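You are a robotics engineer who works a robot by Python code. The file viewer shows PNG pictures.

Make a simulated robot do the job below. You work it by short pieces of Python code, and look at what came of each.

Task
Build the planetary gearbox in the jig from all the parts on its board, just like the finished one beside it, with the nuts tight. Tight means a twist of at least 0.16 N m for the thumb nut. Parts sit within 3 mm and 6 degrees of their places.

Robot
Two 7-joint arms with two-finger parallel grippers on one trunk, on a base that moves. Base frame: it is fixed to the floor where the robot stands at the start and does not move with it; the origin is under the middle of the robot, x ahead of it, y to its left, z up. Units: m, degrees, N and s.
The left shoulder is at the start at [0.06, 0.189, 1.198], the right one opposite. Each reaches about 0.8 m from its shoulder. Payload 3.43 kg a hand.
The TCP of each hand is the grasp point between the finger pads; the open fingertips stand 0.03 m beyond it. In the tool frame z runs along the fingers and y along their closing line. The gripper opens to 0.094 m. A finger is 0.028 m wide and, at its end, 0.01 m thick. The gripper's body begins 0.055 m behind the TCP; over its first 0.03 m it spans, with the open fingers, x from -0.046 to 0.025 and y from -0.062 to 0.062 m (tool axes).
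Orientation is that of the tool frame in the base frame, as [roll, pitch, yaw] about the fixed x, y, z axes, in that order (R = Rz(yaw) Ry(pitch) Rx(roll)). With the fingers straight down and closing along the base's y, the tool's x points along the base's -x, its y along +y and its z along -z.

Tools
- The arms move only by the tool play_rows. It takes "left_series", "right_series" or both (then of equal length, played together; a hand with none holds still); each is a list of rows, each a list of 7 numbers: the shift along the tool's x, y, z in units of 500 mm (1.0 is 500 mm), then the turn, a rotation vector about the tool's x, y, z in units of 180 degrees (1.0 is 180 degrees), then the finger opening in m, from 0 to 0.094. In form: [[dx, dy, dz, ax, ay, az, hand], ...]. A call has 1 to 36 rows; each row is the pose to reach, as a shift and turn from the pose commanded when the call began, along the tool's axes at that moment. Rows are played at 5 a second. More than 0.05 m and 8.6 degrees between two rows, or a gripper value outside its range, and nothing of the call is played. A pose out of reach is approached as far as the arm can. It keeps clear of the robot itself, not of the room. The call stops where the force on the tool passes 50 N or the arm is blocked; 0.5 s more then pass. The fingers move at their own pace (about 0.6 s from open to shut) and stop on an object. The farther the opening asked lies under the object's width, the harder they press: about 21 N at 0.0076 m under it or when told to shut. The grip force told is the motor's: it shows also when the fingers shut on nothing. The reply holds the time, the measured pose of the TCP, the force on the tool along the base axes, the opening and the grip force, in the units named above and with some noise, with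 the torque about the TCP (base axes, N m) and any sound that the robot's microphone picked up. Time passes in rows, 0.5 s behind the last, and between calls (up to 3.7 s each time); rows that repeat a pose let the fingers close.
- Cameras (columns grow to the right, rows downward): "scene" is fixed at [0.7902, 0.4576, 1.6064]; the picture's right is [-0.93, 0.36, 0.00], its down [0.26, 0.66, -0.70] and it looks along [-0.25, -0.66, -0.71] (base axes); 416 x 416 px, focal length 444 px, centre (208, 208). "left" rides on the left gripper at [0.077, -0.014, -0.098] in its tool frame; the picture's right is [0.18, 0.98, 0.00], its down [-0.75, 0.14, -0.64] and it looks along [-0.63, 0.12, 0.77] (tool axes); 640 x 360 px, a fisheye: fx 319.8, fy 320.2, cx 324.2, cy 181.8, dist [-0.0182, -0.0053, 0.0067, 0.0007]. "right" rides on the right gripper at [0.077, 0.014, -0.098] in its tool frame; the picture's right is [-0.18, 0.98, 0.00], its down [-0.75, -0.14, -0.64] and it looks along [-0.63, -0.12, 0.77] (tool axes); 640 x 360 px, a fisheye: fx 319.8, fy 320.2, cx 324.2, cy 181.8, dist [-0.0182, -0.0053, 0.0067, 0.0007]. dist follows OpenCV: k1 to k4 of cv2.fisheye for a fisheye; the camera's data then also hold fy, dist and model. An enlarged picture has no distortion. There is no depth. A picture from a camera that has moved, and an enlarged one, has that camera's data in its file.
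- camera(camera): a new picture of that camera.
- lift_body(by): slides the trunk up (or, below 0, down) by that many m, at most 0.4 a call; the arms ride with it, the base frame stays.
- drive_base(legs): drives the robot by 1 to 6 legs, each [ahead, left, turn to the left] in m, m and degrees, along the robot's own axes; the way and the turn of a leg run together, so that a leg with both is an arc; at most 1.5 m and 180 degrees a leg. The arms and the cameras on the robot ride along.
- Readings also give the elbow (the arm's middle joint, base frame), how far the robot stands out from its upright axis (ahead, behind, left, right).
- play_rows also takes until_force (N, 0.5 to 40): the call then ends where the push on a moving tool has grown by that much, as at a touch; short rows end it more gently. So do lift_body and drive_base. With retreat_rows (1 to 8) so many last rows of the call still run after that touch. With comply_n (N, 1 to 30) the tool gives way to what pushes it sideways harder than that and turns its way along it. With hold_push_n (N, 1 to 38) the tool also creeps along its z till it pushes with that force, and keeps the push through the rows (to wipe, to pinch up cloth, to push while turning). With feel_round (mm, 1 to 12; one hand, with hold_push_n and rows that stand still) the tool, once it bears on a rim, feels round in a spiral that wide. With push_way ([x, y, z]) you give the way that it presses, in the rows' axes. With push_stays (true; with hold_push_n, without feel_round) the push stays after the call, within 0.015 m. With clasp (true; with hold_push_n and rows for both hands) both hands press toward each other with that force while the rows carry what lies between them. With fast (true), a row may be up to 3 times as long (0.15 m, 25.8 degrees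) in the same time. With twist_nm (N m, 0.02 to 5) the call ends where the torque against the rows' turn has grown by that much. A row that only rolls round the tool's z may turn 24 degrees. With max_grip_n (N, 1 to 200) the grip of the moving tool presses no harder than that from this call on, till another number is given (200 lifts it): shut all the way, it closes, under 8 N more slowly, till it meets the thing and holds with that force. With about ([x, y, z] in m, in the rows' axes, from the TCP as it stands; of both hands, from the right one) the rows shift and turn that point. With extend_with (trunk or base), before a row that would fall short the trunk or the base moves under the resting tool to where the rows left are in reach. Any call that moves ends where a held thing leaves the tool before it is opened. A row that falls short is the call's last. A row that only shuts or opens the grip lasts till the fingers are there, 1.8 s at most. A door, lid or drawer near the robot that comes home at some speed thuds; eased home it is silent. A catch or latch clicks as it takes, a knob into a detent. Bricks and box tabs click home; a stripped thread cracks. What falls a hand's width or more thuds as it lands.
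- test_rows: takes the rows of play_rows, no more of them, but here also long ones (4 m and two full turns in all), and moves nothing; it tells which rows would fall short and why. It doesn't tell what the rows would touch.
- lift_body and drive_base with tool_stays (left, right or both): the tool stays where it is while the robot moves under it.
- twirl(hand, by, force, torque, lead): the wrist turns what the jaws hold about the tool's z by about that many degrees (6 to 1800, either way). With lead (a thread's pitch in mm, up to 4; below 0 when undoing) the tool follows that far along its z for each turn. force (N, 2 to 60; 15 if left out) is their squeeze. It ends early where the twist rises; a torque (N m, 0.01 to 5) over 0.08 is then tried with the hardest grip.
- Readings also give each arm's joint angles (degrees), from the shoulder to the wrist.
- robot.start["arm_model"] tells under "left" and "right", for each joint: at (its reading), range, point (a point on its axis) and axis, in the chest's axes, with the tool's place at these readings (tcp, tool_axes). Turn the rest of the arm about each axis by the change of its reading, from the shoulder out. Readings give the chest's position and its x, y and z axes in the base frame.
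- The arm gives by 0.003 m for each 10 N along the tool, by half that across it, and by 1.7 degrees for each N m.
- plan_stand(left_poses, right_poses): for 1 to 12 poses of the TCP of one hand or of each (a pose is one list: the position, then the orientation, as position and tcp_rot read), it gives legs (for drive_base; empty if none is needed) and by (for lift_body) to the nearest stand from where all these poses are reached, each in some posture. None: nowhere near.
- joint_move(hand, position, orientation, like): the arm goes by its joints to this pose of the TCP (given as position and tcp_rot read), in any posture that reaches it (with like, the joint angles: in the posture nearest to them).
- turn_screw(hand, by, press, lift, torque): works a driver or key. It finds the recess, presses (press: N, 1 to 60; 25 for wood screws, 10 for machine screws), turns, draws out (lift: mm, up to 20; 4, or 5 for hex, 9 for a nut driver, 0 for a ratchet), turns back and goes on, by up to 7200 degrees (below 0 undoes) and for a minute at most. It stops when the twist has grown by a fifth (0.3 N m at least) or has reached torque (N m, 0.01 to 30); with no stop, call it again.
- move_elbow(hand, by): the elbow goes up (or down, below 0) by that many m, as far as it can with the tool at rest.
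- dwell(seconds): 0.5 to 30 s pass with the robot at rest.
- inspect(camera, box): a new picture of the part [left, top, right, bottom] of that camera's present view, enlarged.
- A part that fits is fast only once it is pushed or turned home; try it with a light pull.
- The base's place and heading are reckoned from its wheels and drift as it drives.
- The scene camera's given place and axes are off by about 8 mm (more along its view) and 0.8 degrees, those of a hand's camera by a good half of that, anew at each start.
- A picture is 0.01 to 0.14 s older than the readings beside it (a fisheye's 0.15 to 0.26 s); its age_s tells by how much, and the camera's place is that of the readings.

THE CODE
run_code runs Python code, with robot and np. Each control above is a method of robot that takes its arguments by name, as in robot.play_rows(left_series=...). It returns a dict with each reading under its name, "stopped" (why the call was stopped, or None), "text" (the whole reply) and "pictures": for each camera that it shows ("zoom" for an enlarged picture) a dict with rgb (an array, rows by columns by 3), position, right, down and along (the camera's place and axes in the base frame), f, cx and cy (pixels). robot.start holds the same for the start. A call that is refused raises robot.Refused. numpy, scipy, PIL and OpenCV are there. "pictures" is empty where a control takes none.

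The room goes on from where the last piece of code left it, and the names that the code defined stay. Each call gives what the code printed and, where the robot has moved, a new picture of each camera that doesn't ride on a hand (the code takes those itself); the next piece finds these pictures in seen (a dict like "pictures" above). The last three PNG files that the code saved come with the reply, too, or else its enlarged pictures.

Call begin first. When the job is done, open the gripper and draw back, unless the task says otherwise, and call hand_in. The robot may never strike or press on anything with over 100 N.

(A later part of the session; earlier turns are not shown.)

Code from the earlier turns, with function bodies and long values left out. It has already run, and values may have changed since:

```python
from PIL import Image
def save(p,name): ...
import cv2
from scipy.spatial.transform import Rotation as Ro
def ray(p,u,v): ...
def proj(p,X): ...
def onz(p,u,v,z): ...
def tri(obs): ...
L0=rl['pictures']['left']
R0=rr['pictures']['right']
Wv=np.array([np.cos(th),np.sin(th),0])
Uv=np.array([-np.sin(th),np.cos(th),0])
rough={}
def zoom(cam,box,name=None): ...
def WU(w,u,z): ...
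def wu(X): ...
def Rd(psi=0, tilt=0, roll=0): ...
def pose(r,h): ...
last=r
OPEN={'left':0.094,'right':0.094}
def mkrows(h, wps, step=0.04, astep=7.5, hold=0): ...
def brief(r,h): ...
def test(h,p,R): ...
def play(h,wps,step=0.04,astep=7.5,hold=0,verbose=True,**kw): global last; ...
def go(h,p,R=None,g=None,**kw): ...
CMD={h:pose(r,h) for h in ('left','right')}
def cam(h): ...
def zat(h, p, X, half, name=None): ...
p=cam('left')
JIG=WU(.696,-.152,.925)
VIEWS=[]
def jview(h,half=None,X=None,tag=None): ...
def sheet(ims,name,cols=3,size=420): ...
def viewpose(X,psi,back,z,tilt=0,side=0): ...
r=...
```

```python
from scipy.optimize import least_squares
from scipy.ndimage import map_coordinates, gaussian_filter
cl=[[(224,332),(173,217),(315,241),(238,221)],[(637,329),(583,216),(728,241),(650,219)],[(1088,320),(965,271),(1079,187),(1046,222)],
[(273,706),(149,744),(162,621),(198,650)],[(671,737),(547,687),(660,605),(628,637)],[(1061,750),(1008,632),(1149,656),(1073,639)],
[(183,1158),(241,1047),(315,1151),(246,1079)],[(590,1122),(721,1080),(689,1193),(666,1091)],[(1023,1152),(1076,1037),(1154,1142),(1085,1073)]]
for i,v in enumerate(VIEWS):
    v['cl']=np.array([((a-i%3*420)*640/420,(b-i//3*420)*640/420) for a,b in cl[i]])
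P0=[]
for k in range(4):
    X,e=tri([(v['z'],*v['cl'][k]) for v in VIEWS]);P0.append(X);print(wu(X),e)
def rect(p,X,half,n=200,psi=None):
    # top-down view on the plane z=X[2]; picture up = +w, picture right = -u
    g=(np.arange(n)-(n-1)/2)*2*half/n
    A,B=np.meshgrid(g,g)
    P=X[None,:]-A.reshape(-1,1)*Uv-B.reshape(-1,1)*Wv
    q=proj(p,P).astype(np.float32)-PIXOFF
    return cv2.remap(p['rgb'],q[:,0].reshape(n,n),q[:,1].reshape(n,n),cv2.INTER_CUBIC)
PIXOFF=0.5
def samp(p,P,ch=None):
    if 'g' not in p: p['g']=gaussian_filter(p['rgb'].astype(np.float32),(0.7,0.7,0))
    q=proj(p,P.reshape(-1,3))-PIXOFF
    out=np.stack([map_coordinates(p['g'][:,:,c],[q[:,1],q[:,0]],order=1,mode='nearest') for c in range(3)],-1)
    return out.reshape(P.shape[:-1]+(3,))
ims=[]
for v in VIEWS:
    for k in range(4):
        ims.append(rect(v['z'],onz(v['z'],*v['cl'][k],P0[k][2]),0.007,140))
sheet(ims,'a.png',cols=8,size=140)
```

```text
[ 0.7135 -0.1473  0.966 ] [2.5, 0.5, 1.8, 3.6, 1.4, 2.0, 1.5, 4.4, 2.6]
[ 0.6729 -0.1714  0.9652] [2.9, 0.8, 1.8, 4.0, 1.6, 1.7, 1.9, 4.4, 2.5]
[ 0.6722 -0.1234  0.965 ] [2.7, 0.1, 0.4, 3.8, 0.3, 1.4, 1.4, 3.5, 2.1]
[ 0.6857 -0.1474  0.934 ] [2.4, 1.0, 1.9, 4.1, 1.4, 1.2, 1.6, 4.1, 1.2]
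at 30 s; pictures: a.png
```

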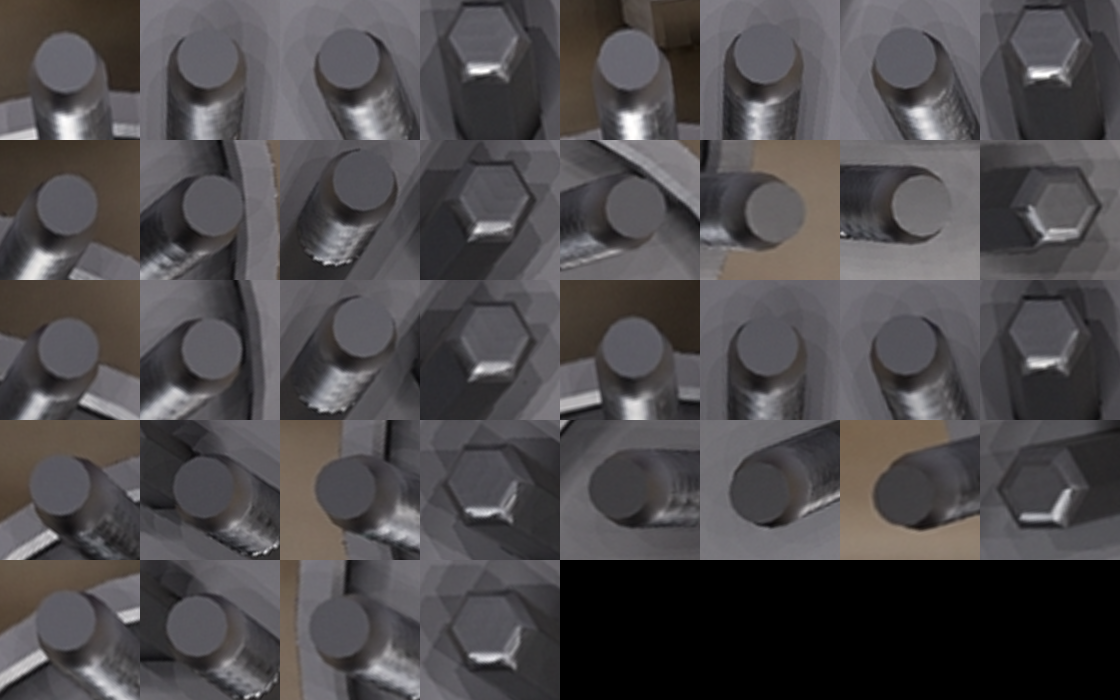

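```python
def findcirc(p,X,r,search=0.003,dr=0.0,n=64,eps=None,sign=0,arc=None,cap=25):
    # circle of radius r(+-dr) on plane z=X[2] near X; returns centre, radius, score
    a=np.linspace(0,2*np.pi,n,endpoint=False) if arc is None else np.radians(np.linspace(arc[0],arc[1],n))
    D=np.cos(a)[:,None]*Wv+np.sin(a)[:,None]*Uv
    eps=eps or np.linalg.norm(X-p['position'])/p['f']*1.0
    def score(C,rr):
        A=samp(p,C[:,None,:]+D[None]*(rr+eps));B=samp(p,C[:,None,:]+D[None]*(rr-eps))
        if sign==0: g=np.linalg.norm(A-B,axis=-1)/1.7
        else: g=np.maximum(0,sign*(B-A).mean(-1))
        return np.sqrt(np.minimum(g,cap)+0.05*g).mean(1)
    best=np.array(X,float);br=r;s=search;d=dr
    m=int(min(25,max(4,np.ceil(search/eps))))
    for it in range(4):
        g=np.linspace(-s,s,2*m+1);A,B=np.meshgrid(g,g)
        C=best+A.reshape(-1,1)*Wv+B.reshape(-1,1)*Uv
        rs=[br] if d==0 else br+np.linspace(-d,d,2*int(min(12,max(2,np.ceil(d/eps))))+1)
        sc=np.array([score(C,rr) for rr in rs]);i,j=np.unravel_index(sc.argmax(),sc.shape)
        best=C[j];br=rs[i];bs=sc[i,j]
        s=s/m*1.5; d=0 if dr==0 else (rs[1]-rs[0])*1.2; m=4
    return best,br,bs
def drawcirc(im,half,X0,C,r,col=(0,255,0)):
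    n=im.shape[0];s=n/(2*half)
    c=((n-1)/2-(C-X0)@Uv*s,(n-1)/2-(C-X0)@Wv*s)
    for a in np.linspace(0,2*np.pi,16,endpoint=False):
        cv2.circle(im,(int(round((c[0]+r*s*np.cos(a)))),int(round((c[1]+r*s*np.sin(a))))),0,col,-1)
    return im
ims=[]
for v in VIEWS:
    v['obs']={}
    for k in range(3):
        X=onz(v['z'],*v['cl'][k],0.9655)
        C,rr,s=findcirc(v['z'],X,0.003,0.0035,0.0002)
        v['obs'][k]=proj(v['z'],C)[0]
        ims.append(drawcirc(rect(v['z'],C,0.006,140),0.006,C,C,rr));print(round(rr*1000,2),round(s,1),end='; ')
sheet(ims,'a.png',cols=9,size=140)
P0=[]
for k in range(3):
    X,e=tri([(v['z'],*v['obs'][k]) for v in VIEWS]);P0.append(X);print(wu(X),e)
c=np.mean(P0,0)
sheet([rect(VIEWS[i]['z'],c-[0,0,0.052],0.065,600) for i in (1,3)],'b.png',cols=2,size=600)
```

```text
3.06 5.0; 2.99 4.0; 2.96 4.6; 3.05 5.0; 3.0 4.0; 3.0 4.5; 3.01 4.9; 3.06 4.6; 3.0 4.0; 2.96 4.5; 2.98 4.3; 3.04 4.3; 3.0 4.8; 3.0 5.0; 2.99 4.2; 3.05 5.0; 3.0 3.9; 2.99 4.4; 2.98 4.1; 3.01 4.2; 3.05 4.2; 3.04 3.7; 3.1 3.8; 3.28 3.9; 3.0 4.3; 3.04 4.9; 3.04 4.1; [ 0.7135 -0.147   0.967 ] [2.7, 0.2, 1.6, 3.6, 1.0, 1.4, 1.6, 4.2, 2.3]
[ 0.6729 -0.171   0.9668] [2.9, 0.2, 1.7, 3.9, 1.1, 1.5, 1.9, 4.5, 2.4]
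[ 0.6726 -0.1238  0.967 ] [2.7, 0.4, 1.5, 4.0, 1.2, 1.5, 1.9, 4.1, 2.4]
at 30 s; pictures: a.png, b.png
```

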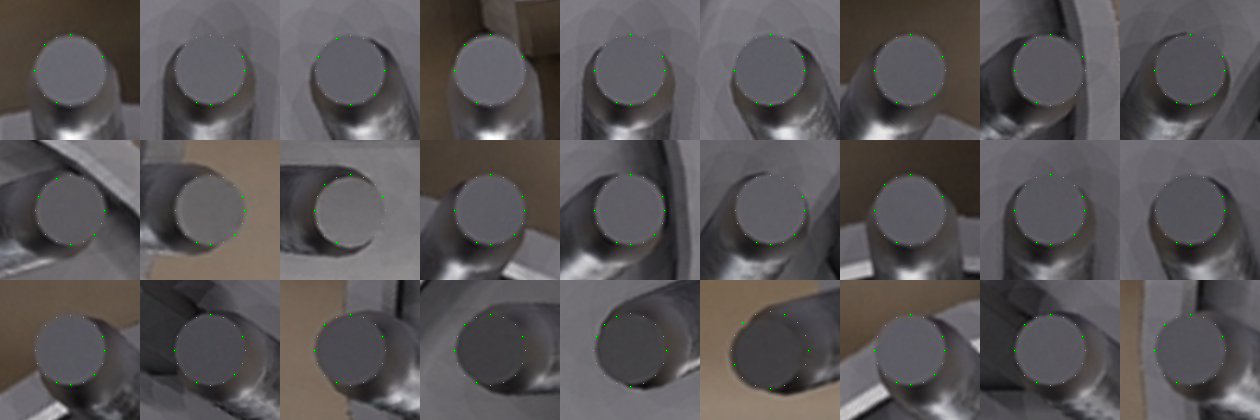

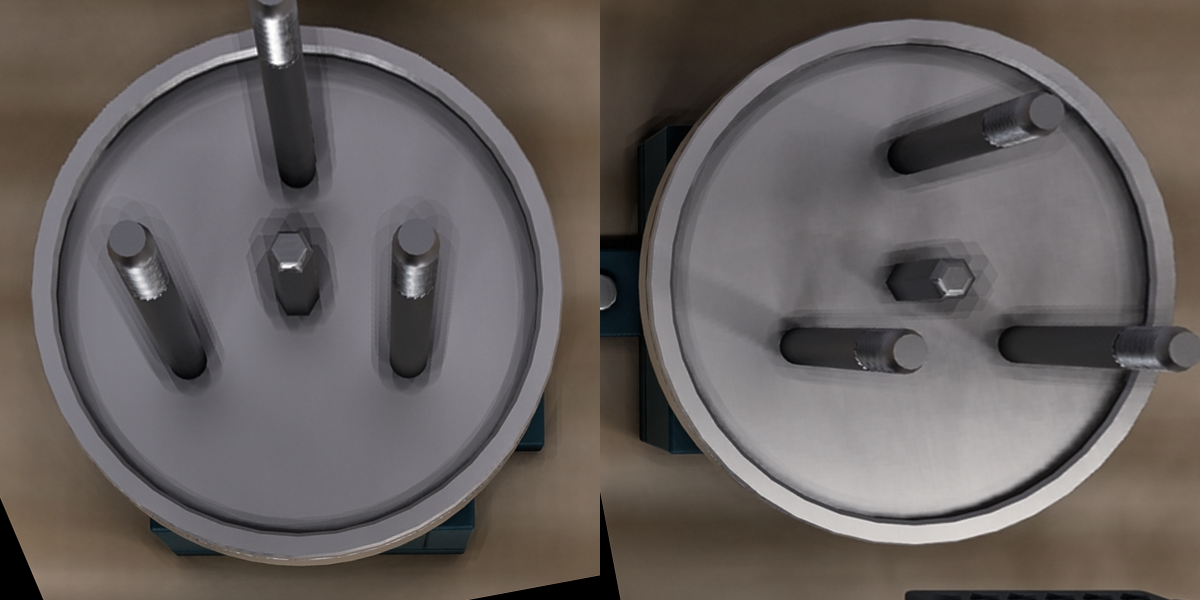

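```python
def edgepts(p,C,r,win,n=72,sign=0,thr=4):
    a=np.linspace(0,2*np.pi,n,endpoint=False);D=np.cos(a)[:,None]*Wv+np.sin(a)[:,None]*Uv
    eps=np.linalg.norm(C-p['position'])/p['f']*0.5
    t=np.arange(-win,win+1e-9,eps)
    I=samp(p,C+D[:,None,:]*(r+t)[None,:,None])
    G=(I[:,2:]-I[:,:-2]); G=np.linalg.norm(G,axis=-1)/1.7 if sign==0 else -sign*G.mean(-1)
    out=[]
    H,W=p['rgb'].shape[:2]
    for i in range(n):
        j=G[i].argmax()
        if 0<j<G.shape[1]-1 and G[i,j]>thr:
            d=0.5*(G[i,j-1]-G[i,j+1])/(G[i,j-1]-2*G[i,j]+G[i,j+1])
            q=proj(p,C+D[i]*(r+t[j+1]+d*eps))[0]
            if 2<q[0]<W-2 and 2<q[1]<H-2: out.append(q)
    return np.array(out)
NOM={}
for h,sg in (('left',1),('right',-1)):
    # nominal camera in the tool frame, from the reading at the start
    p=(L0 if h=='left' else R0); t,R=pose(robot.start,h)
    NOM[h]=(np.array([0.077,-0.014*sg,-0.098]),R.inv().as_matrix()@np.stack([p['right'],p['down'],p['along']],1))
    print(R.inv().apply(p['position']-t),NOM[h][1].T)
ims=[]
for v in VIEWS:
    z=v['z']; c=np.mean([onz(z,*v['obs'][k],0.967) for k in range(3)],0); c[2]=0.917
    C,rr,s=findcirc(z,c,0.051,0.004,0.0015,n=90,sign=-1)
    print(wu(C),rr,s)
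    v['rim']=edgepts(z,C,rr,0.0006,sign=-1)
    im=z['rgb'].copy()
    for q in v['rim']: cv2.circle(im,(int(q[0]),int(q[1])),1,(0,255,0),-1)
    ims.append(im)
sheet(ims[:4],'a.png',cols=2,size=640)
# tool-frame camera from all views
print([ (v['meas'][1].inv().apply(v['z']['position']-v['meas'][0])*1000).round(1) for v in VIEWS])
print(np.mean([v['meas'][1].inv().as_matrix()@np.stack([v['z']['right'],v['z']['down'],v['z']['along']],1) for v in VIEWS],0).T)
```

```text
[ 0.0782 -0.0146 -0.0971] [[ 0.1818  0.9833 -0.0011]
 [-0.7549  0.1389 -0.6409]
 [-0.6301  0.1173  0.7676]]
[ 0.0783  0.0163 -0.0988] [[-0.1855  0.9826  0.0031]
 [-0.7526 -0.1401 -0.6435]
 [-0.6318 -0.1216  0.7656]]
[ 0.6873 -0.1447  0.917 ] 0.05159599999999999 4.9066176
[ 0.6865 -0.147   0.917 ] 0.051899999999999995 4.9221187
[ 0.6882 -0.1482  0.917 ] 0.051904000000000006 4.735792
[ 0.6901 -0.1483  0.917 ] 0.0515 5.0260415
[ 0.6878 -0.1475  0.917 ] 0.05153599999999999 4.9269285
[ 0.6868 -0.1458  0.917 ] 0.05169599999999999 4.8610954
[ 0.6847 -0.147   0.917 ] 0.05175 4.6920366
[ 0.6831 -0.1501  0.917 ] 0.05175 5.0142636
[ 0.6844 -0.1487  0.917 ] 0.051554 4.859629
[array([ 76.5, -12.7, -98.6]), array([ 77. , -15.4, -97. ]), array([ 77.3, -15.9, -96.7]), array([ 78.4, -15.6, -96.8]), array([ 77.4, -15.5, -97.8]), array([ 77.5, -14.4, -98.3]), array([ 76.3, -14. , -96.9]), array([ 77.6, -13.6, -98.6]), array([ 77.7, -13.7, -97.9])]
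[[ 0.1846  0.9828  0.0004]
 [-0.7535  0.1418 -0.6419]
 [-0.6309  0.1182  0.7668]]
at 30 s; pictures: a.png
```

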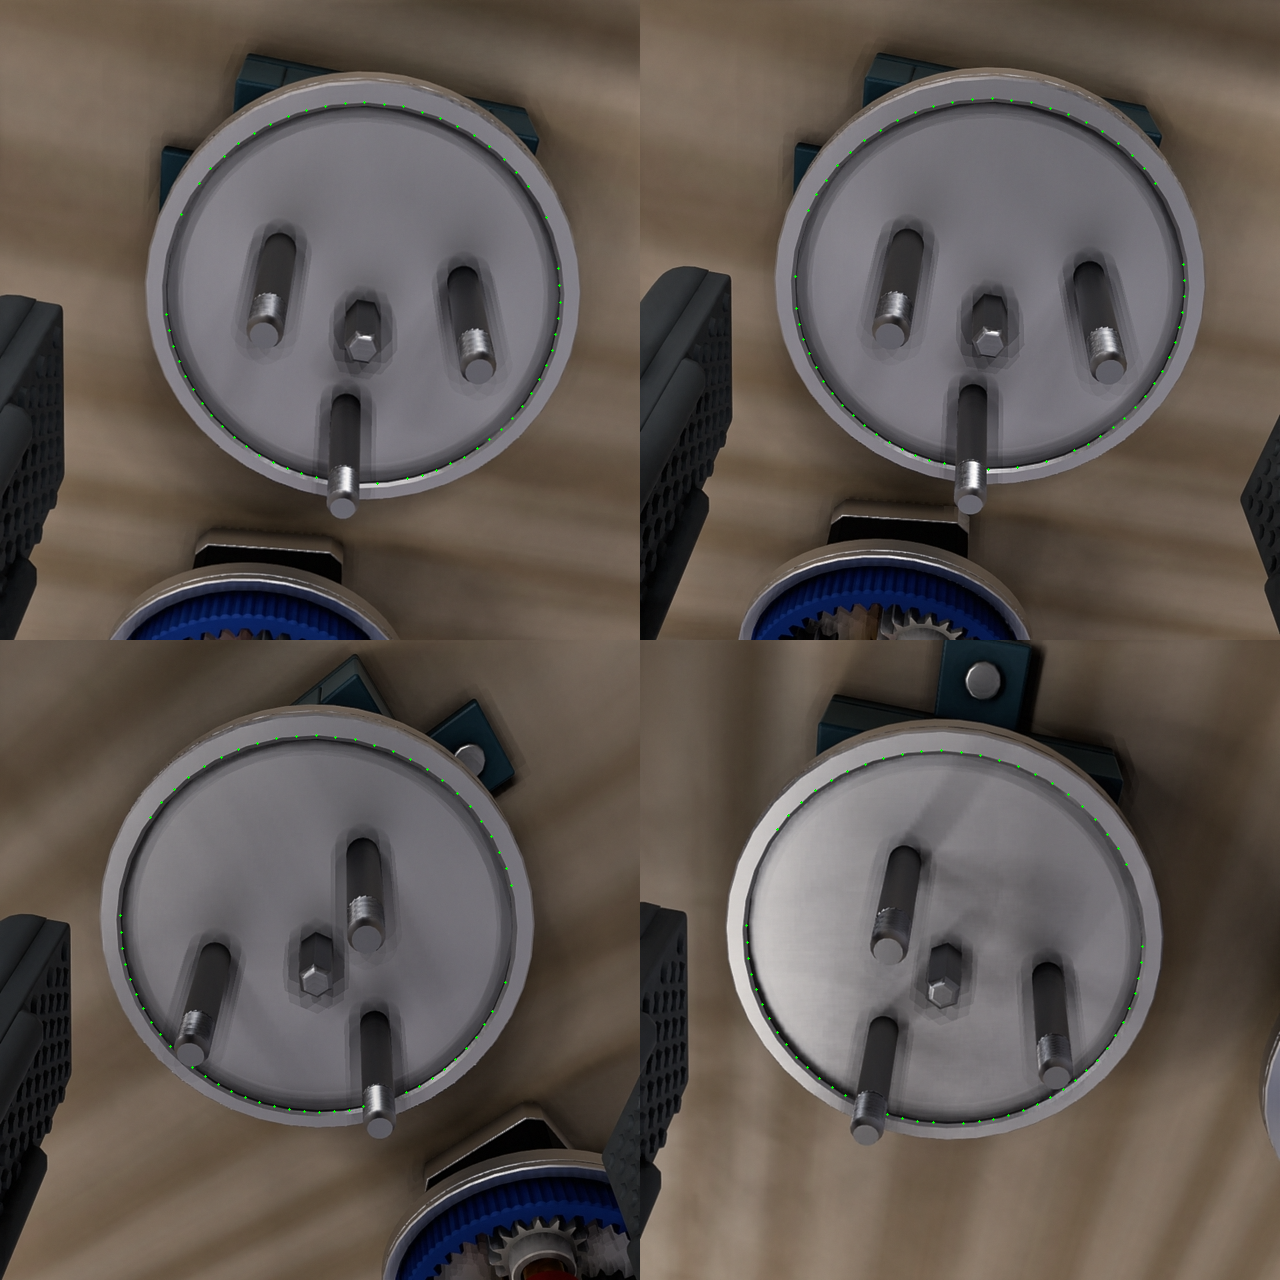

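```python
def withpose(p,o,C):
    q=dict(p);q['position']=np.array(o);q['right']=C[:,0];q['down']=C[:,1];q['along']=C[:,2];return q
def campose(p): 
    return np.array(p['position']),Ro.from_matrix(np.stack([p['right'],p['down'],p['along']],1)).as_matrix()
Cn=Ro.from_matrix(np.mean([v['meas'][1].inv().as_matrix()@campose(v['z'])[1] for v in VIEWS],0)).as_matrix()
NOM['left']=(np.array([0.077,-0.014,-0.098]),Cn)
M_=np.diag([1,-1,1]); NOM['right']=(np.array([0.077,0.014,-0.098]),M_@Cn@np.diag([-1,1,1]))
def pinsxyz(J):
    # J: w,u,ztop,angle,pin radius,rim radius,rim drop
    return [WU(J[0]+J[4]*np.cos(np.radians(J[3]+a)),J[1]+J[4]*np.sin(np.radians(J[3]+a)),J[2]) for a in (0,-120,120)]
def rays(p,Q):
    d=np.outer((Q[:,0]-p['cx'])/p['f'],p['right'])+np.outer((Q[:,1]-p['cy'])/p['f'],p['down'])+p['along'];return d
def jigres(q,v,J):
    res=[];pins=pinsxyz(J)
    for k,o in v['obs'].items(): res+=list((proj(q,pins[k])[0]-o)/0.35)
    if len(v.get('rim',[])):
        c=WU(J[0],J[1],J[2]-J[6]);d=rays(q,v['rim']);X=q['position']+d*((c[2]-q['position'][2])/d[:,2])[:,None]
        res+=list((np.linalg.norm(X-c,axis=1)-J[5])/0.00015)
    return res
def solve(src,J0,sp=0.0008,sr=0.15):
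    n=len(VIEWS)
    def unpack(x):
        J=x[:7];t=NOM['left'][0]+x[7:10];C=NOM['left'][1]@Ro.from_rotvec(x[10:13]).as_matrix();return J,t,C
    def f(x):
        J,t,C=unpack(x);res=list(x[7:10]/0.005)+list(x[10:13]/0.01)
        for i,v in enumerate(VIEWS):
            e=x[13+6*i:19+6*i];p,R=src(v);R=Ro.from_rotvec(e[3:])*R;p=p+e[:3]
            q=withpose(v['z'],p+R.apply(t),R.as_matrix()@C)
            res+=jigres(q,v,J)+list(e[:3]/sp)+list(e[3:]/np.radians(sr))
        return np.array(res)
    s=least_squares(f,np.r_[J0,np.zeros(6+6*n)],loss='soft_l1',x_scale=np.r_[[.001]*3,1,[.001]*3,[.001]*3,[.01]*3,([.001]*3+[.01]*3)*n])
    J,t,C=unpack(s.x);E=s.x[13:].reshape(n,6)
    cov=np.linalg.inv(s.jac.T@s.jac);sd=np.sqrt(np.diag(cov))
    print('cost',s.cost,'J',J,'t',t*1000,'rot',np.degrees(s.x[10:13]));print(' sd',sd[:13])
    print(np.c_[[wu(e[:3])*1000 for e in E],[wu(np.degrees(e[3:])) for e in E]].round(2))
    return J,t,C
J0=[.6865,-.1473,.967,0,.027,.0517,.05]
def fromcam(v):
    o,C=campose(v['z']);R=Ro.from_matrix(C@NOM[v['h']][1].T);return o-R.apply(NOM[v['h']][0]),R
for nme,src in (('cmd',lambda v:v['cmd']),('meas',lambda v:v['meas']),('cam',fromcam)):
    print(nme);solve(src,J0)
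```

```text
cmd
cost 198.73325059972422 J [ 0.6876 -0.1512  0.9766  0.1667  0.0259  0.0491  0.0478] t [ 69.8904 -16.6154 -98.1198] rot [ 0.3758 -0.1019  0.1628]
 sd [0.0004 0.0004 0.0056 0.5609 0.0004 0.0007 0.0007 0.0016 0.0012 0.005  0.0015 0.0063 0.0075]
[[-0.57  0.25 -0.22  0.04 -0.05 -0.03]
 [-0.37  0.56  1.46  0.02  0.12 -0.04]
 [-0.02  0.5   0.1   0.07  0.32 -0.19]
 [-0.38 -0.15  0.7   0.18  0.03  0.04]
 [ 0.46 -1.06 -0.19 -0.18 -0.07 -0.1 ]
 [ 0.92 -0.46 -1.62  0.29  0.05  0.14]
 [-0.95 -0.68  0.81  0.06 -0.15  0.18]
 [ 0.46 -0.14 -0.26  0.17  0.07  0.13]
 [ 0.29  0.9  -0.73 -0.1  -0.06 -0.13]]
meas
cost 193.95480875985447 J [ 0.6877 -0.15    0.9776  0.3146  0.0257  0.0487  0.0474] t [ 68.6293 -16.5206 -98.0989] rot [ 0.4013 -0.0303 -0.0072]
 sd [0.0005 0.0005 0.0057 0.5496 0.0004 0.0008 0.0008 0.0019 0.0012 0.005  0.0014 0.0061 0.0074]
[[-0.59  0.02  0.71  0.   -0.07  0.02]
 [-0.1  -0.45  0.4  -0.03  0.1   0.  ]
 [ 0.04  0.58  0.02 -0.03 -0.12 -0.13]
 [-1.1   0.8   0.45  0.08 -0.02 -0.04]
 [ 1.28 -0.47 -1.07 -0.02  0.01  0.1 ]
 [ 1.42 -0.51 -2.21  0.07 -0.15 -0.02]
 [-0.34 -0.12  0.16 -0.07  0.07  0.02]
 [-0.14 -0.59  0.94 -0.06 -0.03  0.15]
 [-0.06  1.64 -1.29 -0.04 -0.03 -0.07]]
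cam
cost 198.886299573895 J [ 0.6869 -0.1497  0.974   0.2487  0.0261  0.0496  0.0483] t [ 70.5279 -15.9547 -98.2462] rot [ 0.4071 -0.0733  0.0446]
 sd [0.0005 0.0004 0.0056 0.5507 0.0004 0.0007 0.0007 0.0016 0.0012 0.005  0.0013 0.0061 0.0074]
[[-1.7  -1.9  -0.06  0.01 -0.13 -0.06]
 [-0.5   0.5   0.5   0.02  0.06 -0.02]
 [ 0.26  1.41  0.31 -0.03  0.02 -0.1 ]
 [-0.62 -0.41  1.36  0.02 -0.09 -0.  ]
 [ 1.2   0.19 -0.52 -0.05  0.    0.08]
 [ 0.49 -0.58 -2.18  0.02  0.01  0.03]
 [-0.8  -0.8   0.5  -0.08  0.02  0.03]
 [ 0.27  0.24  0.01 -0.04 -0.03  0.15]
 [ 0.16  1.56 -0.87  0.02 -0.   -0.08]]
at 30 s; pictures: none, as the robot has not moved
```

```python
def jigres(q,v,J):
    res=[];pins=pinsxyz(J)
    for k,o in v['obs'].items(): res+=list((proj(q,pins[k])[0]-o)/0.35)
    if len(v.get('rim',[])):
        c=WU(J[0],J[1],J[2]-J[6]);d=rays(q,v['rim']);X=q['position']+d*((c[2]-q['position'][2])/d[:,2])[:,None]
        res+=list((np.linalg.norm(X-c,axis=1)/J[5]-1)/0.005)
    return res
J,t,C=solve(lambda v:v['cmd'],J0)
HE={'left':(t,C),'right':NOM['right']}
def calib(p,h,tp):
    t,C=HE[h];return withpose(p,tp[0]+tp[1].apply(t),tp[1].as_matrix()@C)
def detect(v,J,s=0.004):
    q=calib(v['z'],v['h'],v['cmd']);pins=pinsxyz(J)
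    c=WU(J[0],J[1],J[2]-J[6])
    C,rr,sc=findcirc(q,c,J[5],s,0.0008,n=90,sign=-1)
    v['rim']=edgepts(q,C,rr,0.0006,sign=-1)
    off=(C-c);v['obs']={};ims=[]
    for k in range(3):
        Cc,r2,sc=findcirc(q,pins[k]+off,0.003,0.002,0.0)
        v['obs'][k]=proj(q,Cc)[0];ims.append(drawcirc(rect(q,Cc,0.006,140),0.006,Cc,Cc,r2))
    return ims
JIG=WU(J[0],J[1],J[2]-0.04)
ims=[]
for psi,back,z,tilt,roll,side in [(0,.0,1.07,25,0,0),(0,-.03,1.13,30,0,0),(0,.09,1.03,-15,0,0),(0,.04,1.05,0,20,.05),(0,.04,1.05,0,-20,-.05),(0,.04,1.05,0,0,0.0),(0,.09,1.17,0,0,0.0),(-130,.04,1.06,0,0,0),(-170,.04,1.07,0,0,0),(-90,.03,1.03,0,0,0),(0,.03,1.03,0,0,0)]:
    pp=JIG+Rd(psi).apply([back,side,0]);pp[2]=z;R=Rd(psi,tilt,roll)
    tx=test('left',pp,R)
    if 'every' not in tx: print(psi,tilt,roll,tx[:150]);continue
    r=go('left',pp,R,hold=3)
    v=jview('left');ims+=detect(v,J)
sheet(ims,'a.png',cols=9,size=140)
sheet([v['z']['rgb'] for v in VIEWS[9:]],'b.png',cols=4,size=300)
```

```text
cost 101.72846115457989 J [ 0.6874 -0.1511  0.9704  0.1203  0.0268  0.0507  0.0492] t [ 73.9309 -17.1134 -98.1892] rot [ 0.285  -0.1235  0.2032]
 sd [0.0004 0.0004 0.0053 0.5612 0.0003 0.0005 0.0005 0.0012 0.0012 0.005  0.0017 0.0063 0.0075]
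[[-0.51  0.27 -0.18  0.04 -0.05 -0.03]
 [ 0.07  0.58  0.26  0.02  0.1  -0.04]
 [ 0.3   0.27 -0.81  0.05  0.33 -0.2 ]
 [-0.4  -0.12  0.44  0.17  0.04  0.04]
 [ 0.09 -0.55  0.71 -0.21 -0.05 -0.1 ]
 [ 0.34 -0.46 -0.07  0.28  0.06  0.14]
 [-0.58 -0.43 -0.05  0.07 -0.13  0.19]
 [ 0.59 -0.06 -0.55  0.18  0.08  0.12]
 [-0.    0.45  0.16 -0.07 -0.04 -0.14]]
0 25 0 left hand would fall short: row 1 (row 1: joint 3, 6 at its end (1 is at the shoulder); short by 0.055 m and 46.0 degrees; the last pose is in reach w
0 30 0 left hand would fall short: row 1 (row 1: joint 6 at its end (1 is at the shoulder); short by 0.082 m and 53.0 degrees; another posture of the arm rea
left t=32.4 wuz=[ 0.5958 -0.1507  1.0304] rot=[  0.21 -15.2    0.13] F=[ 0.1  0.2 -0.6] T=[-0.02 -0.01  0.04] g=0.0939 gf=0.1 stop=None
left t=34.1 wuz=[ 0.647 -0.099  1.051] rot=[-19.9    0.1    0.02] F=[-0.2  0.3  0.3] T=[ 0.02  0.03 -0.01] g=0.0939 gf=0.0 stop=None
0 0 -20 left hand would fall short: row 1 (row 1: joint 6 at its end (1 is at the shoulder); short by 0.028 m and 11.0 degrees; no clear posture reaches the l
left t=35.6 wuz=[ 0.6459 -0.1488  1.0503] rot=[ 0.1  0.1 -0. ] F=[-0.  -0.1 -0.2] T=[ 0.01 -0.01  0.  ] g=0.0939 gf=0.1 stop=None
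0 0 0 left hand would fall short: row 1 (row 1: joint 6 at its end (1 is at the shoulder); short by 0.025 m and 0.0 degrees; the last pose is in reach with 
left t=39.9 wuz=[ 0.7117 -0.1201  1.0592] rot=[   0.23    0.11 -129.9 ] F=[-0.1 -0.1  0.2] T=[0.01 0.   0.01] g=0.0939 gf=0.1 stop=None
left t=41.8 wuz=[ 0.7271 -0.1436  1.0685] rot=[  -0.04    0.45 -170.1 ] F=[ 0.3  0.2 -0. ] T=[ 0.04  0.   -0.03] g=0.0939 gf=0.0 stop=None
left t=44.7 wuz=[ 0.6862 -0.1205  1.0307] rot=[  0.16   0.16 -90.2 ] F=[0.  0.  0.1] T=[ 0.03 -0.02 -0.04] g=0.0939 gf=0.1 stop=None
left t=47.8 wuz=[ 0.657  -0.1513  1.0303] rot=[ 0.1 -0.1 -0.1] F=[-0.1 -0.3  0.3] T=[ 0.02 -0.03  0.  ] g=0.0939 gf=0.0 stop=None
at 48 s; pictures: scene, a.png, b.png
```

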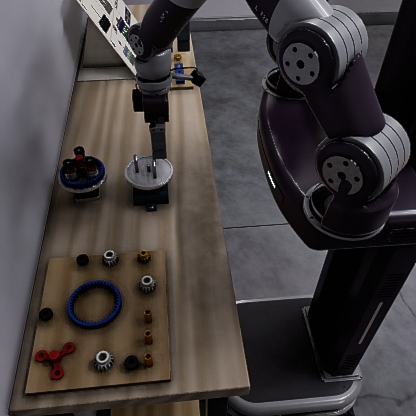

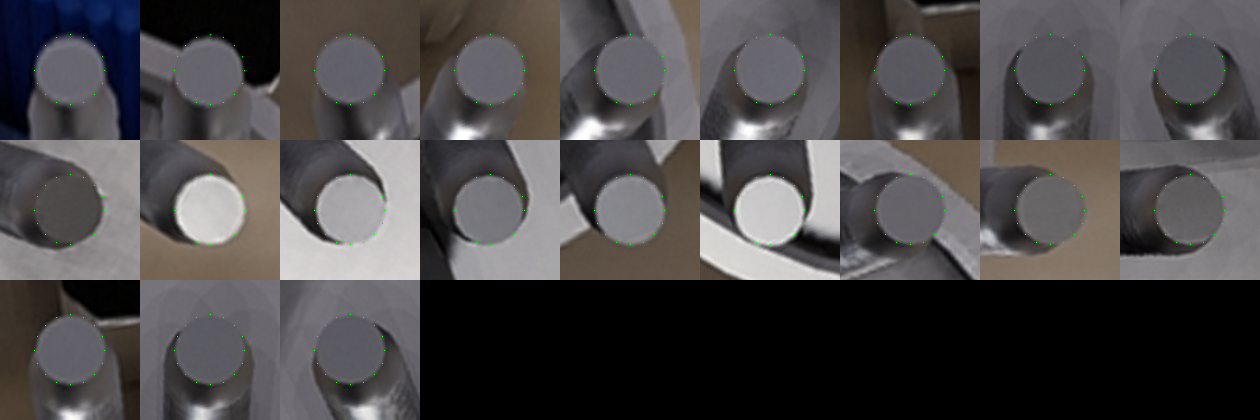

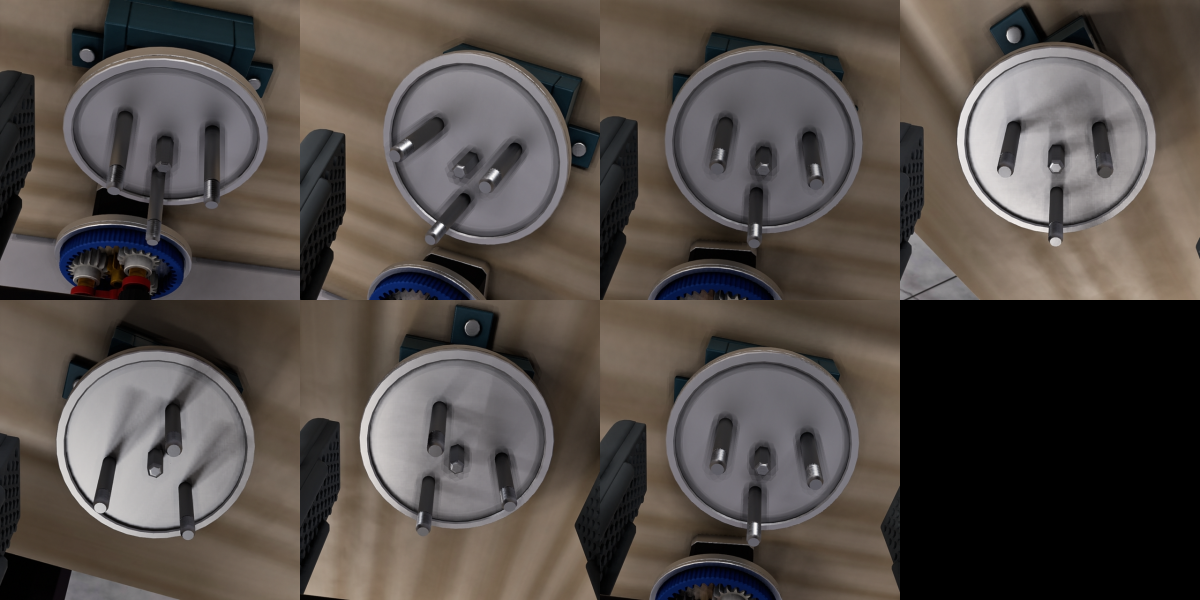

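```python
def avgpose(lst,w=None):
    return np.average([p for p,R in lst],0,weights=w),Ro.concatenate([R for p,R in lst]).mean(weights=w)
print('cmd');Jc,tc,Cc_=solve(lambda v:v['cmd'],J,0.0005,0.15)
print('meas');Jm,tm,Cm=solve(lambda v:avgpose([v['meas'],fromcam(v)]),J,0.0006,0.07)
print('mix');Jx,tx_,Cx=solve(lambda v:(avgpose([v['meas'],fromcam(v),v['cmd']],[1,1,2])[0],avgpose([v['meas'],fromcam(v)])[1]),J,0.0004,0.07)
print(np.mean([wu(avgpose([v['meas'],fromcam(v)])[0]-v['cmd'][0]) for v in VIEWS],0))
```

```text
cmd
cost 258.0237286984592 J [ 0.688  -0.1507  0.9711  0.4771  0.0268  0.0507  0.0485] t [ 74.1364 -17.5155 -98.6703] rot [ 0.1102  0.1159 -0.0499]
 sd [0.0003 0.0002 0.0022 0.3074 0.0001 0.0003 0.0003 0.0007 0.0007 0.0025 0.0012 0.0035 0.0041]
[[-0.45  0.28 -0.14  0.04 -0.14 -0.01]
 [ 0.26  0.68  0.34  0.03 -0.02 -0.02]
 [ 0.31  0.81 -0.72 -0.03  0.26 -0.19]
 [-0.26  0.89  0.36  0.05  0.06  0.05]
 [-0.17  0.06  0.5  -0.32 -0.11 -0.09]
 [ 0.19 -0.53 -0.16  0.26 -0.04  0.15]
 [-0.01 -0.52  0.03  0.16 -0.2   0.17]
 [ 1.64  0.11 -0.43  0.22  0.07  0.12]
 [ 0.55  0.05 -0.04  0.02 -0.12 -0.15]
 [-1.5   0.2   0.91  0.04 -0.03 -0.01]
 [ 0.12 -0.52  0.51  0.03  0.12  0.01]
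 [ 0.25  0.62  0.3   0.08  0.06 -0.01]
 [-1.45 -1.7  -2.62  0.71 -0.3   0.06]
 [-1.61 -0.83 -2.95  0.52 -0.55  0.03]
 [ 0.    0.22 -0.1   0.14  0.06 -0.05]
 [ 0.22 -0.43  0.13  0.16 -0.04 -0.07]]
meas
cost 254.62196983328118 J [ 0.6874 -0.1496  0.9686  0.5675  0.0269  0.0508  0.0486] t [ 74.0927 -17.4371 -96.6317] rot [ 0.1026  0.1387 -0.1942]
 sd [0.0003 0.0003 0.0022 0.2217 0.0002 0.0003 0.0003 0.0008 0.0005 0.0026 0.0009 0.0025 0.0029]
[[-1.   -0.81  0.79  0.01 -0.12 -0.01]
 [ 0.28  0.24 -0.26  0.01 -0.    0.  ]
 [ 0.69  1.1  -0.24 -0.06 -0.04 -0.04]
 [-0.57  0.77  0.96 -0.02 -0.02 -0.01]
 [ 0.74  0.75  0.37 -0.08 -0.02  0.04]
 [ 0.26 -0.56 -0.26  0.03 -0.08  0.  ]
 [-0.01 -0.23 -0.08  0.    0.02  0.01]
 [ 0.66 -0.14  0.52  0.01  0.    0.03]
 [ 0.04  0.85  0.07  0.06 -0.02 -0.04]
 [-0.71 -0.12  0.62 -0.03  0.13 -0.02]
 [-0.47 -0.67 -0.47 -0.01  0.03 -0.  ]
 [ 0.72 -0.56  0.13  0.01 -0.   -0.01]
 [-0.65 -1.28 -2.22  0.47 -0.31 -0.  ]
 [-1.68 -0.49 -2.16  0.2  -0.53  0.01]
 [ 0.64  0.66 -0.36  0.01  0.02  0.03]
 [-0.14  0.25  0.35  0.06  0.02 -0.  ]]
mix
cost 268.7595512160506 J [ 0.6876 -0.1501  0.9694  0.5359  0.0268  0.0508  0.0485] t [ 74.1941 -17.4517 -97.2122] rot [ 0.095   0.1168 -0.1711]
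 sd [0.0002 0.0002 0.0018 0.2154 0.0001 0.0002 0.0002 0.0006 0.0005 0.0021 0.0009 0.0024 0.0028]
[[-0.69 -0.26  0.29  0.02 -0.11 -0.01]
 [ 0.24  0.46  0.03  0.02 -0.    0.  ]
 [ 0.49  0.86 -0.44 -0.05 -0.04 -0.03]
 [-0.49  0.72  0.63 -0.02 -0.01 -0.01]
 [ 0.24  0.33  0.4  -0.08 -0.03  0.04]
 [ 0.24 -0.6  -0.19  0.02 -0.09  0.  ]
 [-0.06 -0.35 -0.07 -0.    0.02  0.01]
 [ 1.04 -0.04 -0.06  0.   -0.01  0.03]
 [ 0.27  0.48  0.02  0.06 -0.03 -0.04]
 [-1.21 -0.17  0.61 -0.03  0.12 -0.01]
 [-0.2  -0.48 -0.02 -0.01  0.04 -0.  ]
 [ 0.46  0.04  0.19  0.01 -0.01 -0.  ]
 [-1.2  -1.39 -2.49  0.45 -0.3  -0.  ]
 [-1.75 -0.63 -2.6   0.19 -0.53  0.01]
 [ 0.24  0.36 -0.24  0.02  0.02  0.03]
 [ 0.01 -0.08  0.2   0.05  0.02 -0.01]]
[-0.0008  0.001  -0.0002]
at 48 s; pictures: none, as the robot has not moved
```

```python
for i in (12,13): VIEWS[i]['rim']=[]
mix=lambda v:(avgpose([v['meas'],fromcam(v),v['cmd']],[1,1,2])[0],avgpose([v['meas'],fromcam(v)])[1])
print('cmd');Jc,tc,Cc_=solve(lambda v:v['cmd'],J,0.0005,0.15)
print('mix');Jx,tx_,Cx=solve(mix,J,0.0004,0.07)
J=Jx;HE['left']=(tx_,Cx)
```

```text
cmd
cost 175.82371792230828 J [ 0.6877 -0.151   0.9706  0.5363  0.0268  0.0507  0.0487] t [ 74.3316 -17.9696 -98.3671] rot [ 0.1236  0.1586 -0.0897]
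 sd [0.0002 0.0002 0.002  0.3105 0.0001 0.0003 0.0003 0.0007 0.0007 0.0023 0.0012 0.0036 0.0041]
[[-0.47  0.31 -0.2   0.03 -0.1  -0.01]
 [ 0.21  0.73  0.27  0.02  0.02 -0.02]
 [ 0.44  0.57 -0.8  -0.01  0.3  -0.19]
 [-0.23  0.3   0.32  0.09  0.07  0.05]
 [-0.06 -0.21  0.5  -0.3  -0.08 -0.1 ]
 [ 0.2  -0.51 -0.17  0.25 -0.    0.15]
 [-0.35 -0.39 -0.05  0.12 -0.18  0.19]
 [ 1.01  0.05 -0.54  0.2   0.06  0.12]
 [ 0.25  0.17 -0.04 -0.02 -0.09 -0.14]
 [-1.72  0.18  0.97  0.05  0.02 -0.01]
 [ 0.03 -0.43  0.38  0.06  0.15  0.01]
 [ 0.21  0.65  0.25  0.06  0.11 -0.01]
 [-0.33 -0.21 -0.37  0.02  0.1   0.06]
 [ 0.03 -0.18 -0.25  0.04 -0.03  0.03]
 [ 0.03 -0.33 -0.16  0.18  0.08 -0.05]
 [ 0.18 -0.4   0.06  0.15  0.   -0.06]]
mix
cost 174.72740291599254 J [ 0.6874 -0.1503  0.9692  0.581   0.0268  0.0507  0.0487] t [ 74.3145 -17.7356 -97.023 ] rot [ 0.1114  0.1546 -0.2033]
 sd [0.0002 0.0002 0.0017 0.2195 0.0001 0.0002 0.0002 0.0006 0.0005 0.002  0.0009 0.0025 0.0029]
[[-0.68 -0.25  0.2   0.01 -0.09 -0.01]
 [ 0.21  0.48 -0.05  0.01  0.02  0.  ]
 [ 0.53  0.65 -0.53 -0.04 -0.03 -0.04]
 [-0.56  0.3   0.55 -0.   -0.01 -0.01]
 [ 0.29  0.09  0.33 -0.08 -0.01  0.04]
 [ 0.28 -0.6  -0.26  0.01 -0.06 -0.  ]
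 [-0.28 -0.22 -0.16 -0.02  0.03  0.01]
 [ 0.62  0.02 -0.16 -0.01 -0.01  0.03]
 [ 0.09  0.62 -0.04  0.04 -0.01 -0.04]
 [-1.32 -0.2   0.62 -0.03  0.15 -0.02]
 [-0.25 -0.45 -0.12  0.    0.05 -0.  ]
 [ 0.45  0.04  0.12  0.01  0.02 -0.  ]
 [-0.22 -0.09 -0.05 -0.01  0.02 -0.01]
 [-0.1  -0.25  0.03 -0.01  0.01  0.03]
 [ 0.17 -0.03 -0.32  0.03  0.02  0.02]
 [-0.01 -0.07  0.12  0.04  0.05 -0.01]]
at 48 s; pictures: none, as the robot has not moved
```

```python
def toolpose(h,p=None):
    l=[CMD[h],pose(last,h)];w=[2,1]
    if p is not None:
        o,C=campose(p);R=Ro.from_matrix(C@NOM[h][1].T);l.append((o-R.apply(NOM[h][0]),R));w.append(1)
    return avgpose(l,w)[0],avgpose(l[1:])[1]
def ccam(h):
    p=cam(h);tp=toolpose(h,p);q=calib(p,h,tp);q['tp']=tp;q['h']=h;return q
def czoom(q,X,size,name=None,minhalf=20):
    # calibrated zoom of half-size `size` (m) about X, q is the calibrated full picture
    half=int(np.clip(320*size/np.linalg.norm(X-q['position']),minhalf,178))
    z=zat(q['h'],q,X,half,name);z=calib(z,q['h'],q['tp']);z['tp']=q['tp'];z['h']=q['h'];return z
PARTS={k:WU(wu(X)[0]-0.008,wu(X)[1],0.86) for k,X in rough.items()}
go('left',WU(0.70,-0.10,1.06),Rd(0))
BV=[]
r=go('left',WU(0.78,0.16,1.03),Rd(0),hold=3)
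q=ccam('left');save(q,'a.png')
z=czoom(q,WU(.80,.16,.85),0.17);BV.append(z)
Image.fromarray(rect(z,WU(.79,.165,.86),0.16,1000)).save('b.png')
```

```text
left t=48.7 wuz=[ 0.6996 -0.0988  1.0609] rot=[ 0.   0.1 -0.2] F=[-0.4  0.2  0.5] T=[ 0.02 -0.05  0.02] g=0.0939 gf=0.0 stop=None
left t=50.7 wuz=[0.7782 0.162  1.0289] rot=[ 0.2 -0.  -0.2] F=[ 0.2  0.4 -0.3] T=[ 0.03  0.02 -0.01] g=0.0939 gf=0.1 stop=None
at 51 s; pictures: scene, a.png, b.png
```

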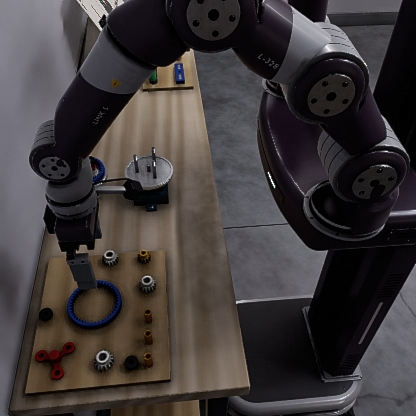

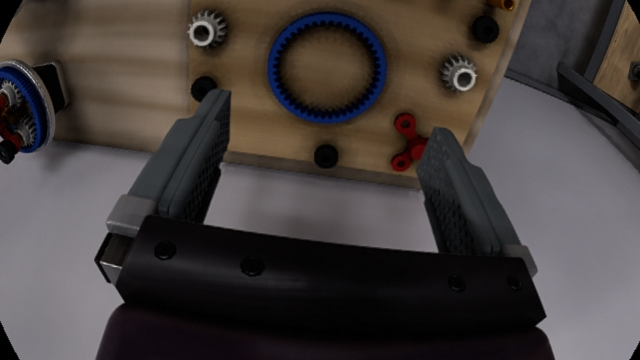

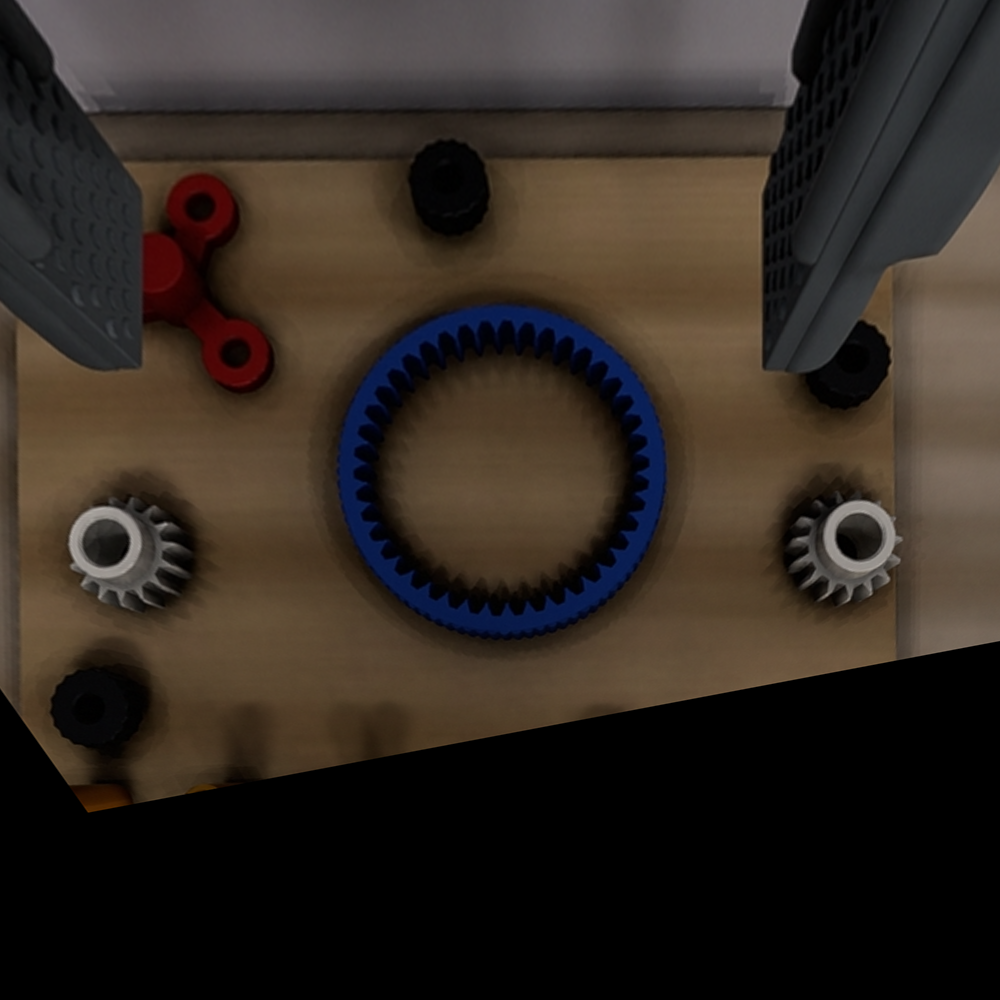

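```python
PARTS.update(ring=WU(.799,.164,.86),nutC=WU(.893,.181,.86),nutA=WU(.836,.055,.86),planetA=WU(.776,.054,.865),planetC=WU(.775,.284,.865),nutB=WU(.725,.293,.86),carrier=WU(.858,.27,.865),
  sun=WU(.705,.055,.865),planetB=WU(.70,.127,.865),sl1=WU(.70,.2,.875),sl2=WU(.70,.246,.875),sl3=WU(.70,.29,.875))
PV={k:[] for k in PARTS}
def survey(names):
    q=ccam('left')
    for k in names:
        u,v=proj(q,PARTS[k])[0]
        if 20<u<620 and 12<v<215:
            PV[k].append(czoom(q,PARTS[k],{'ring':.065,'carrier':.05}.get(k,.03)))
        else: print('not seen',k,u,v)
    return q
fulls=[]
for (w,u,z,psi),names in [((.80,.25,.97,0),['carrier','nutC','planetC','ring']),((.735,.25,.97,0),['carrier','planetC','nutB','sl1','sl2','sl3','ring']),((.65,.22,.97,0),['planetC','nutB','sl1','sl2','sl3','planetB']),
   ((.65,.09,.97,0),['sun','planetA','planetB','sl1','ring']),((.735,.07,.97,0),['sun','planetA','planetB','nutA','ring']),((.81,.11,.97,0),['nutA','nutC','planetA','ring'])]:
    go('left',WU(w,u,z),Rd(psi),hold=3); fulls.append(survey(names)['rgb'])
ims=[rect(z,PARTS[k],{'ring':.06,'carrier':.05}.get(k,.025),200) for k in PV for z in PV[k]]
print([(k,len(PV[k])) for k in PV])
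sheet(ims,'a.png',cols=7,size=200)
```

```text
left t=52.0 wuz=[0.798  0.2515 0.9683] rot=[ 0.1 -0.  -0.2] F=[ 0.4  0.4 -0.7] T=[0.02 0.05 0.01] g=0.0939 gf=0.0 stop=None
left t=53.5 wuz=[0.735  0.2509 0.9687] rot=[ 0.2 -0.  -0.2] F=[-0.2 -0.2 -0.2] T=[ 0.01  0.01 -0.02] g=0.0939 gf=0.2 stop=None
left t=55.3 wuz=[0.65   0.221  0.9695] rot=[ 0.2 -0.  -0.2] F=[-0.4 -0.1 -0.3] T=[0.   0.   0.04] g=0.0939 gf=0.0 stop=None
not seen planetC 370.20042029137755 217.69232194883318
left t=56.8 wuz=[0.6482 0.0925 0.9703] rot=[ 0.2 -0.  -0.1] F=[-0.2 -1.   0.4] T=[-0.03 -0.02  0.  ] g=0.0939 gf=0.0 stop=None
not seen ring 371.69648005570207 231.63318162789736
left t=58.1 wuz=[0.7333 0.0707 0.9697] rot=[ 0.2 -0.  -0.2] F=[ 0.2 -0.1  0.2] T=[-0.01  0.01  0.02] g=0.0939 gf=0.1 stop=None
left t=59.4 wuz=[0.8091 0.11   0.9692] rot=[ 0.2 -0.  -0.2] F=[0.3 0.2 0. ] T=[-0.01 -0.    0.  ] g=0.0939 gf=0.1 stop=None
[('nutA', 2), ('planetA', 3), ('sun', 2), ('planetB', 3), ('sl1', 3), ('sl2', 2), ('sl3', 2), ('nutB', 2), ('planetC', 2), ('carrier', 2), ('nutC', 2), ('ring', 4)]
at 59 s; pictures: scene, a.png
```

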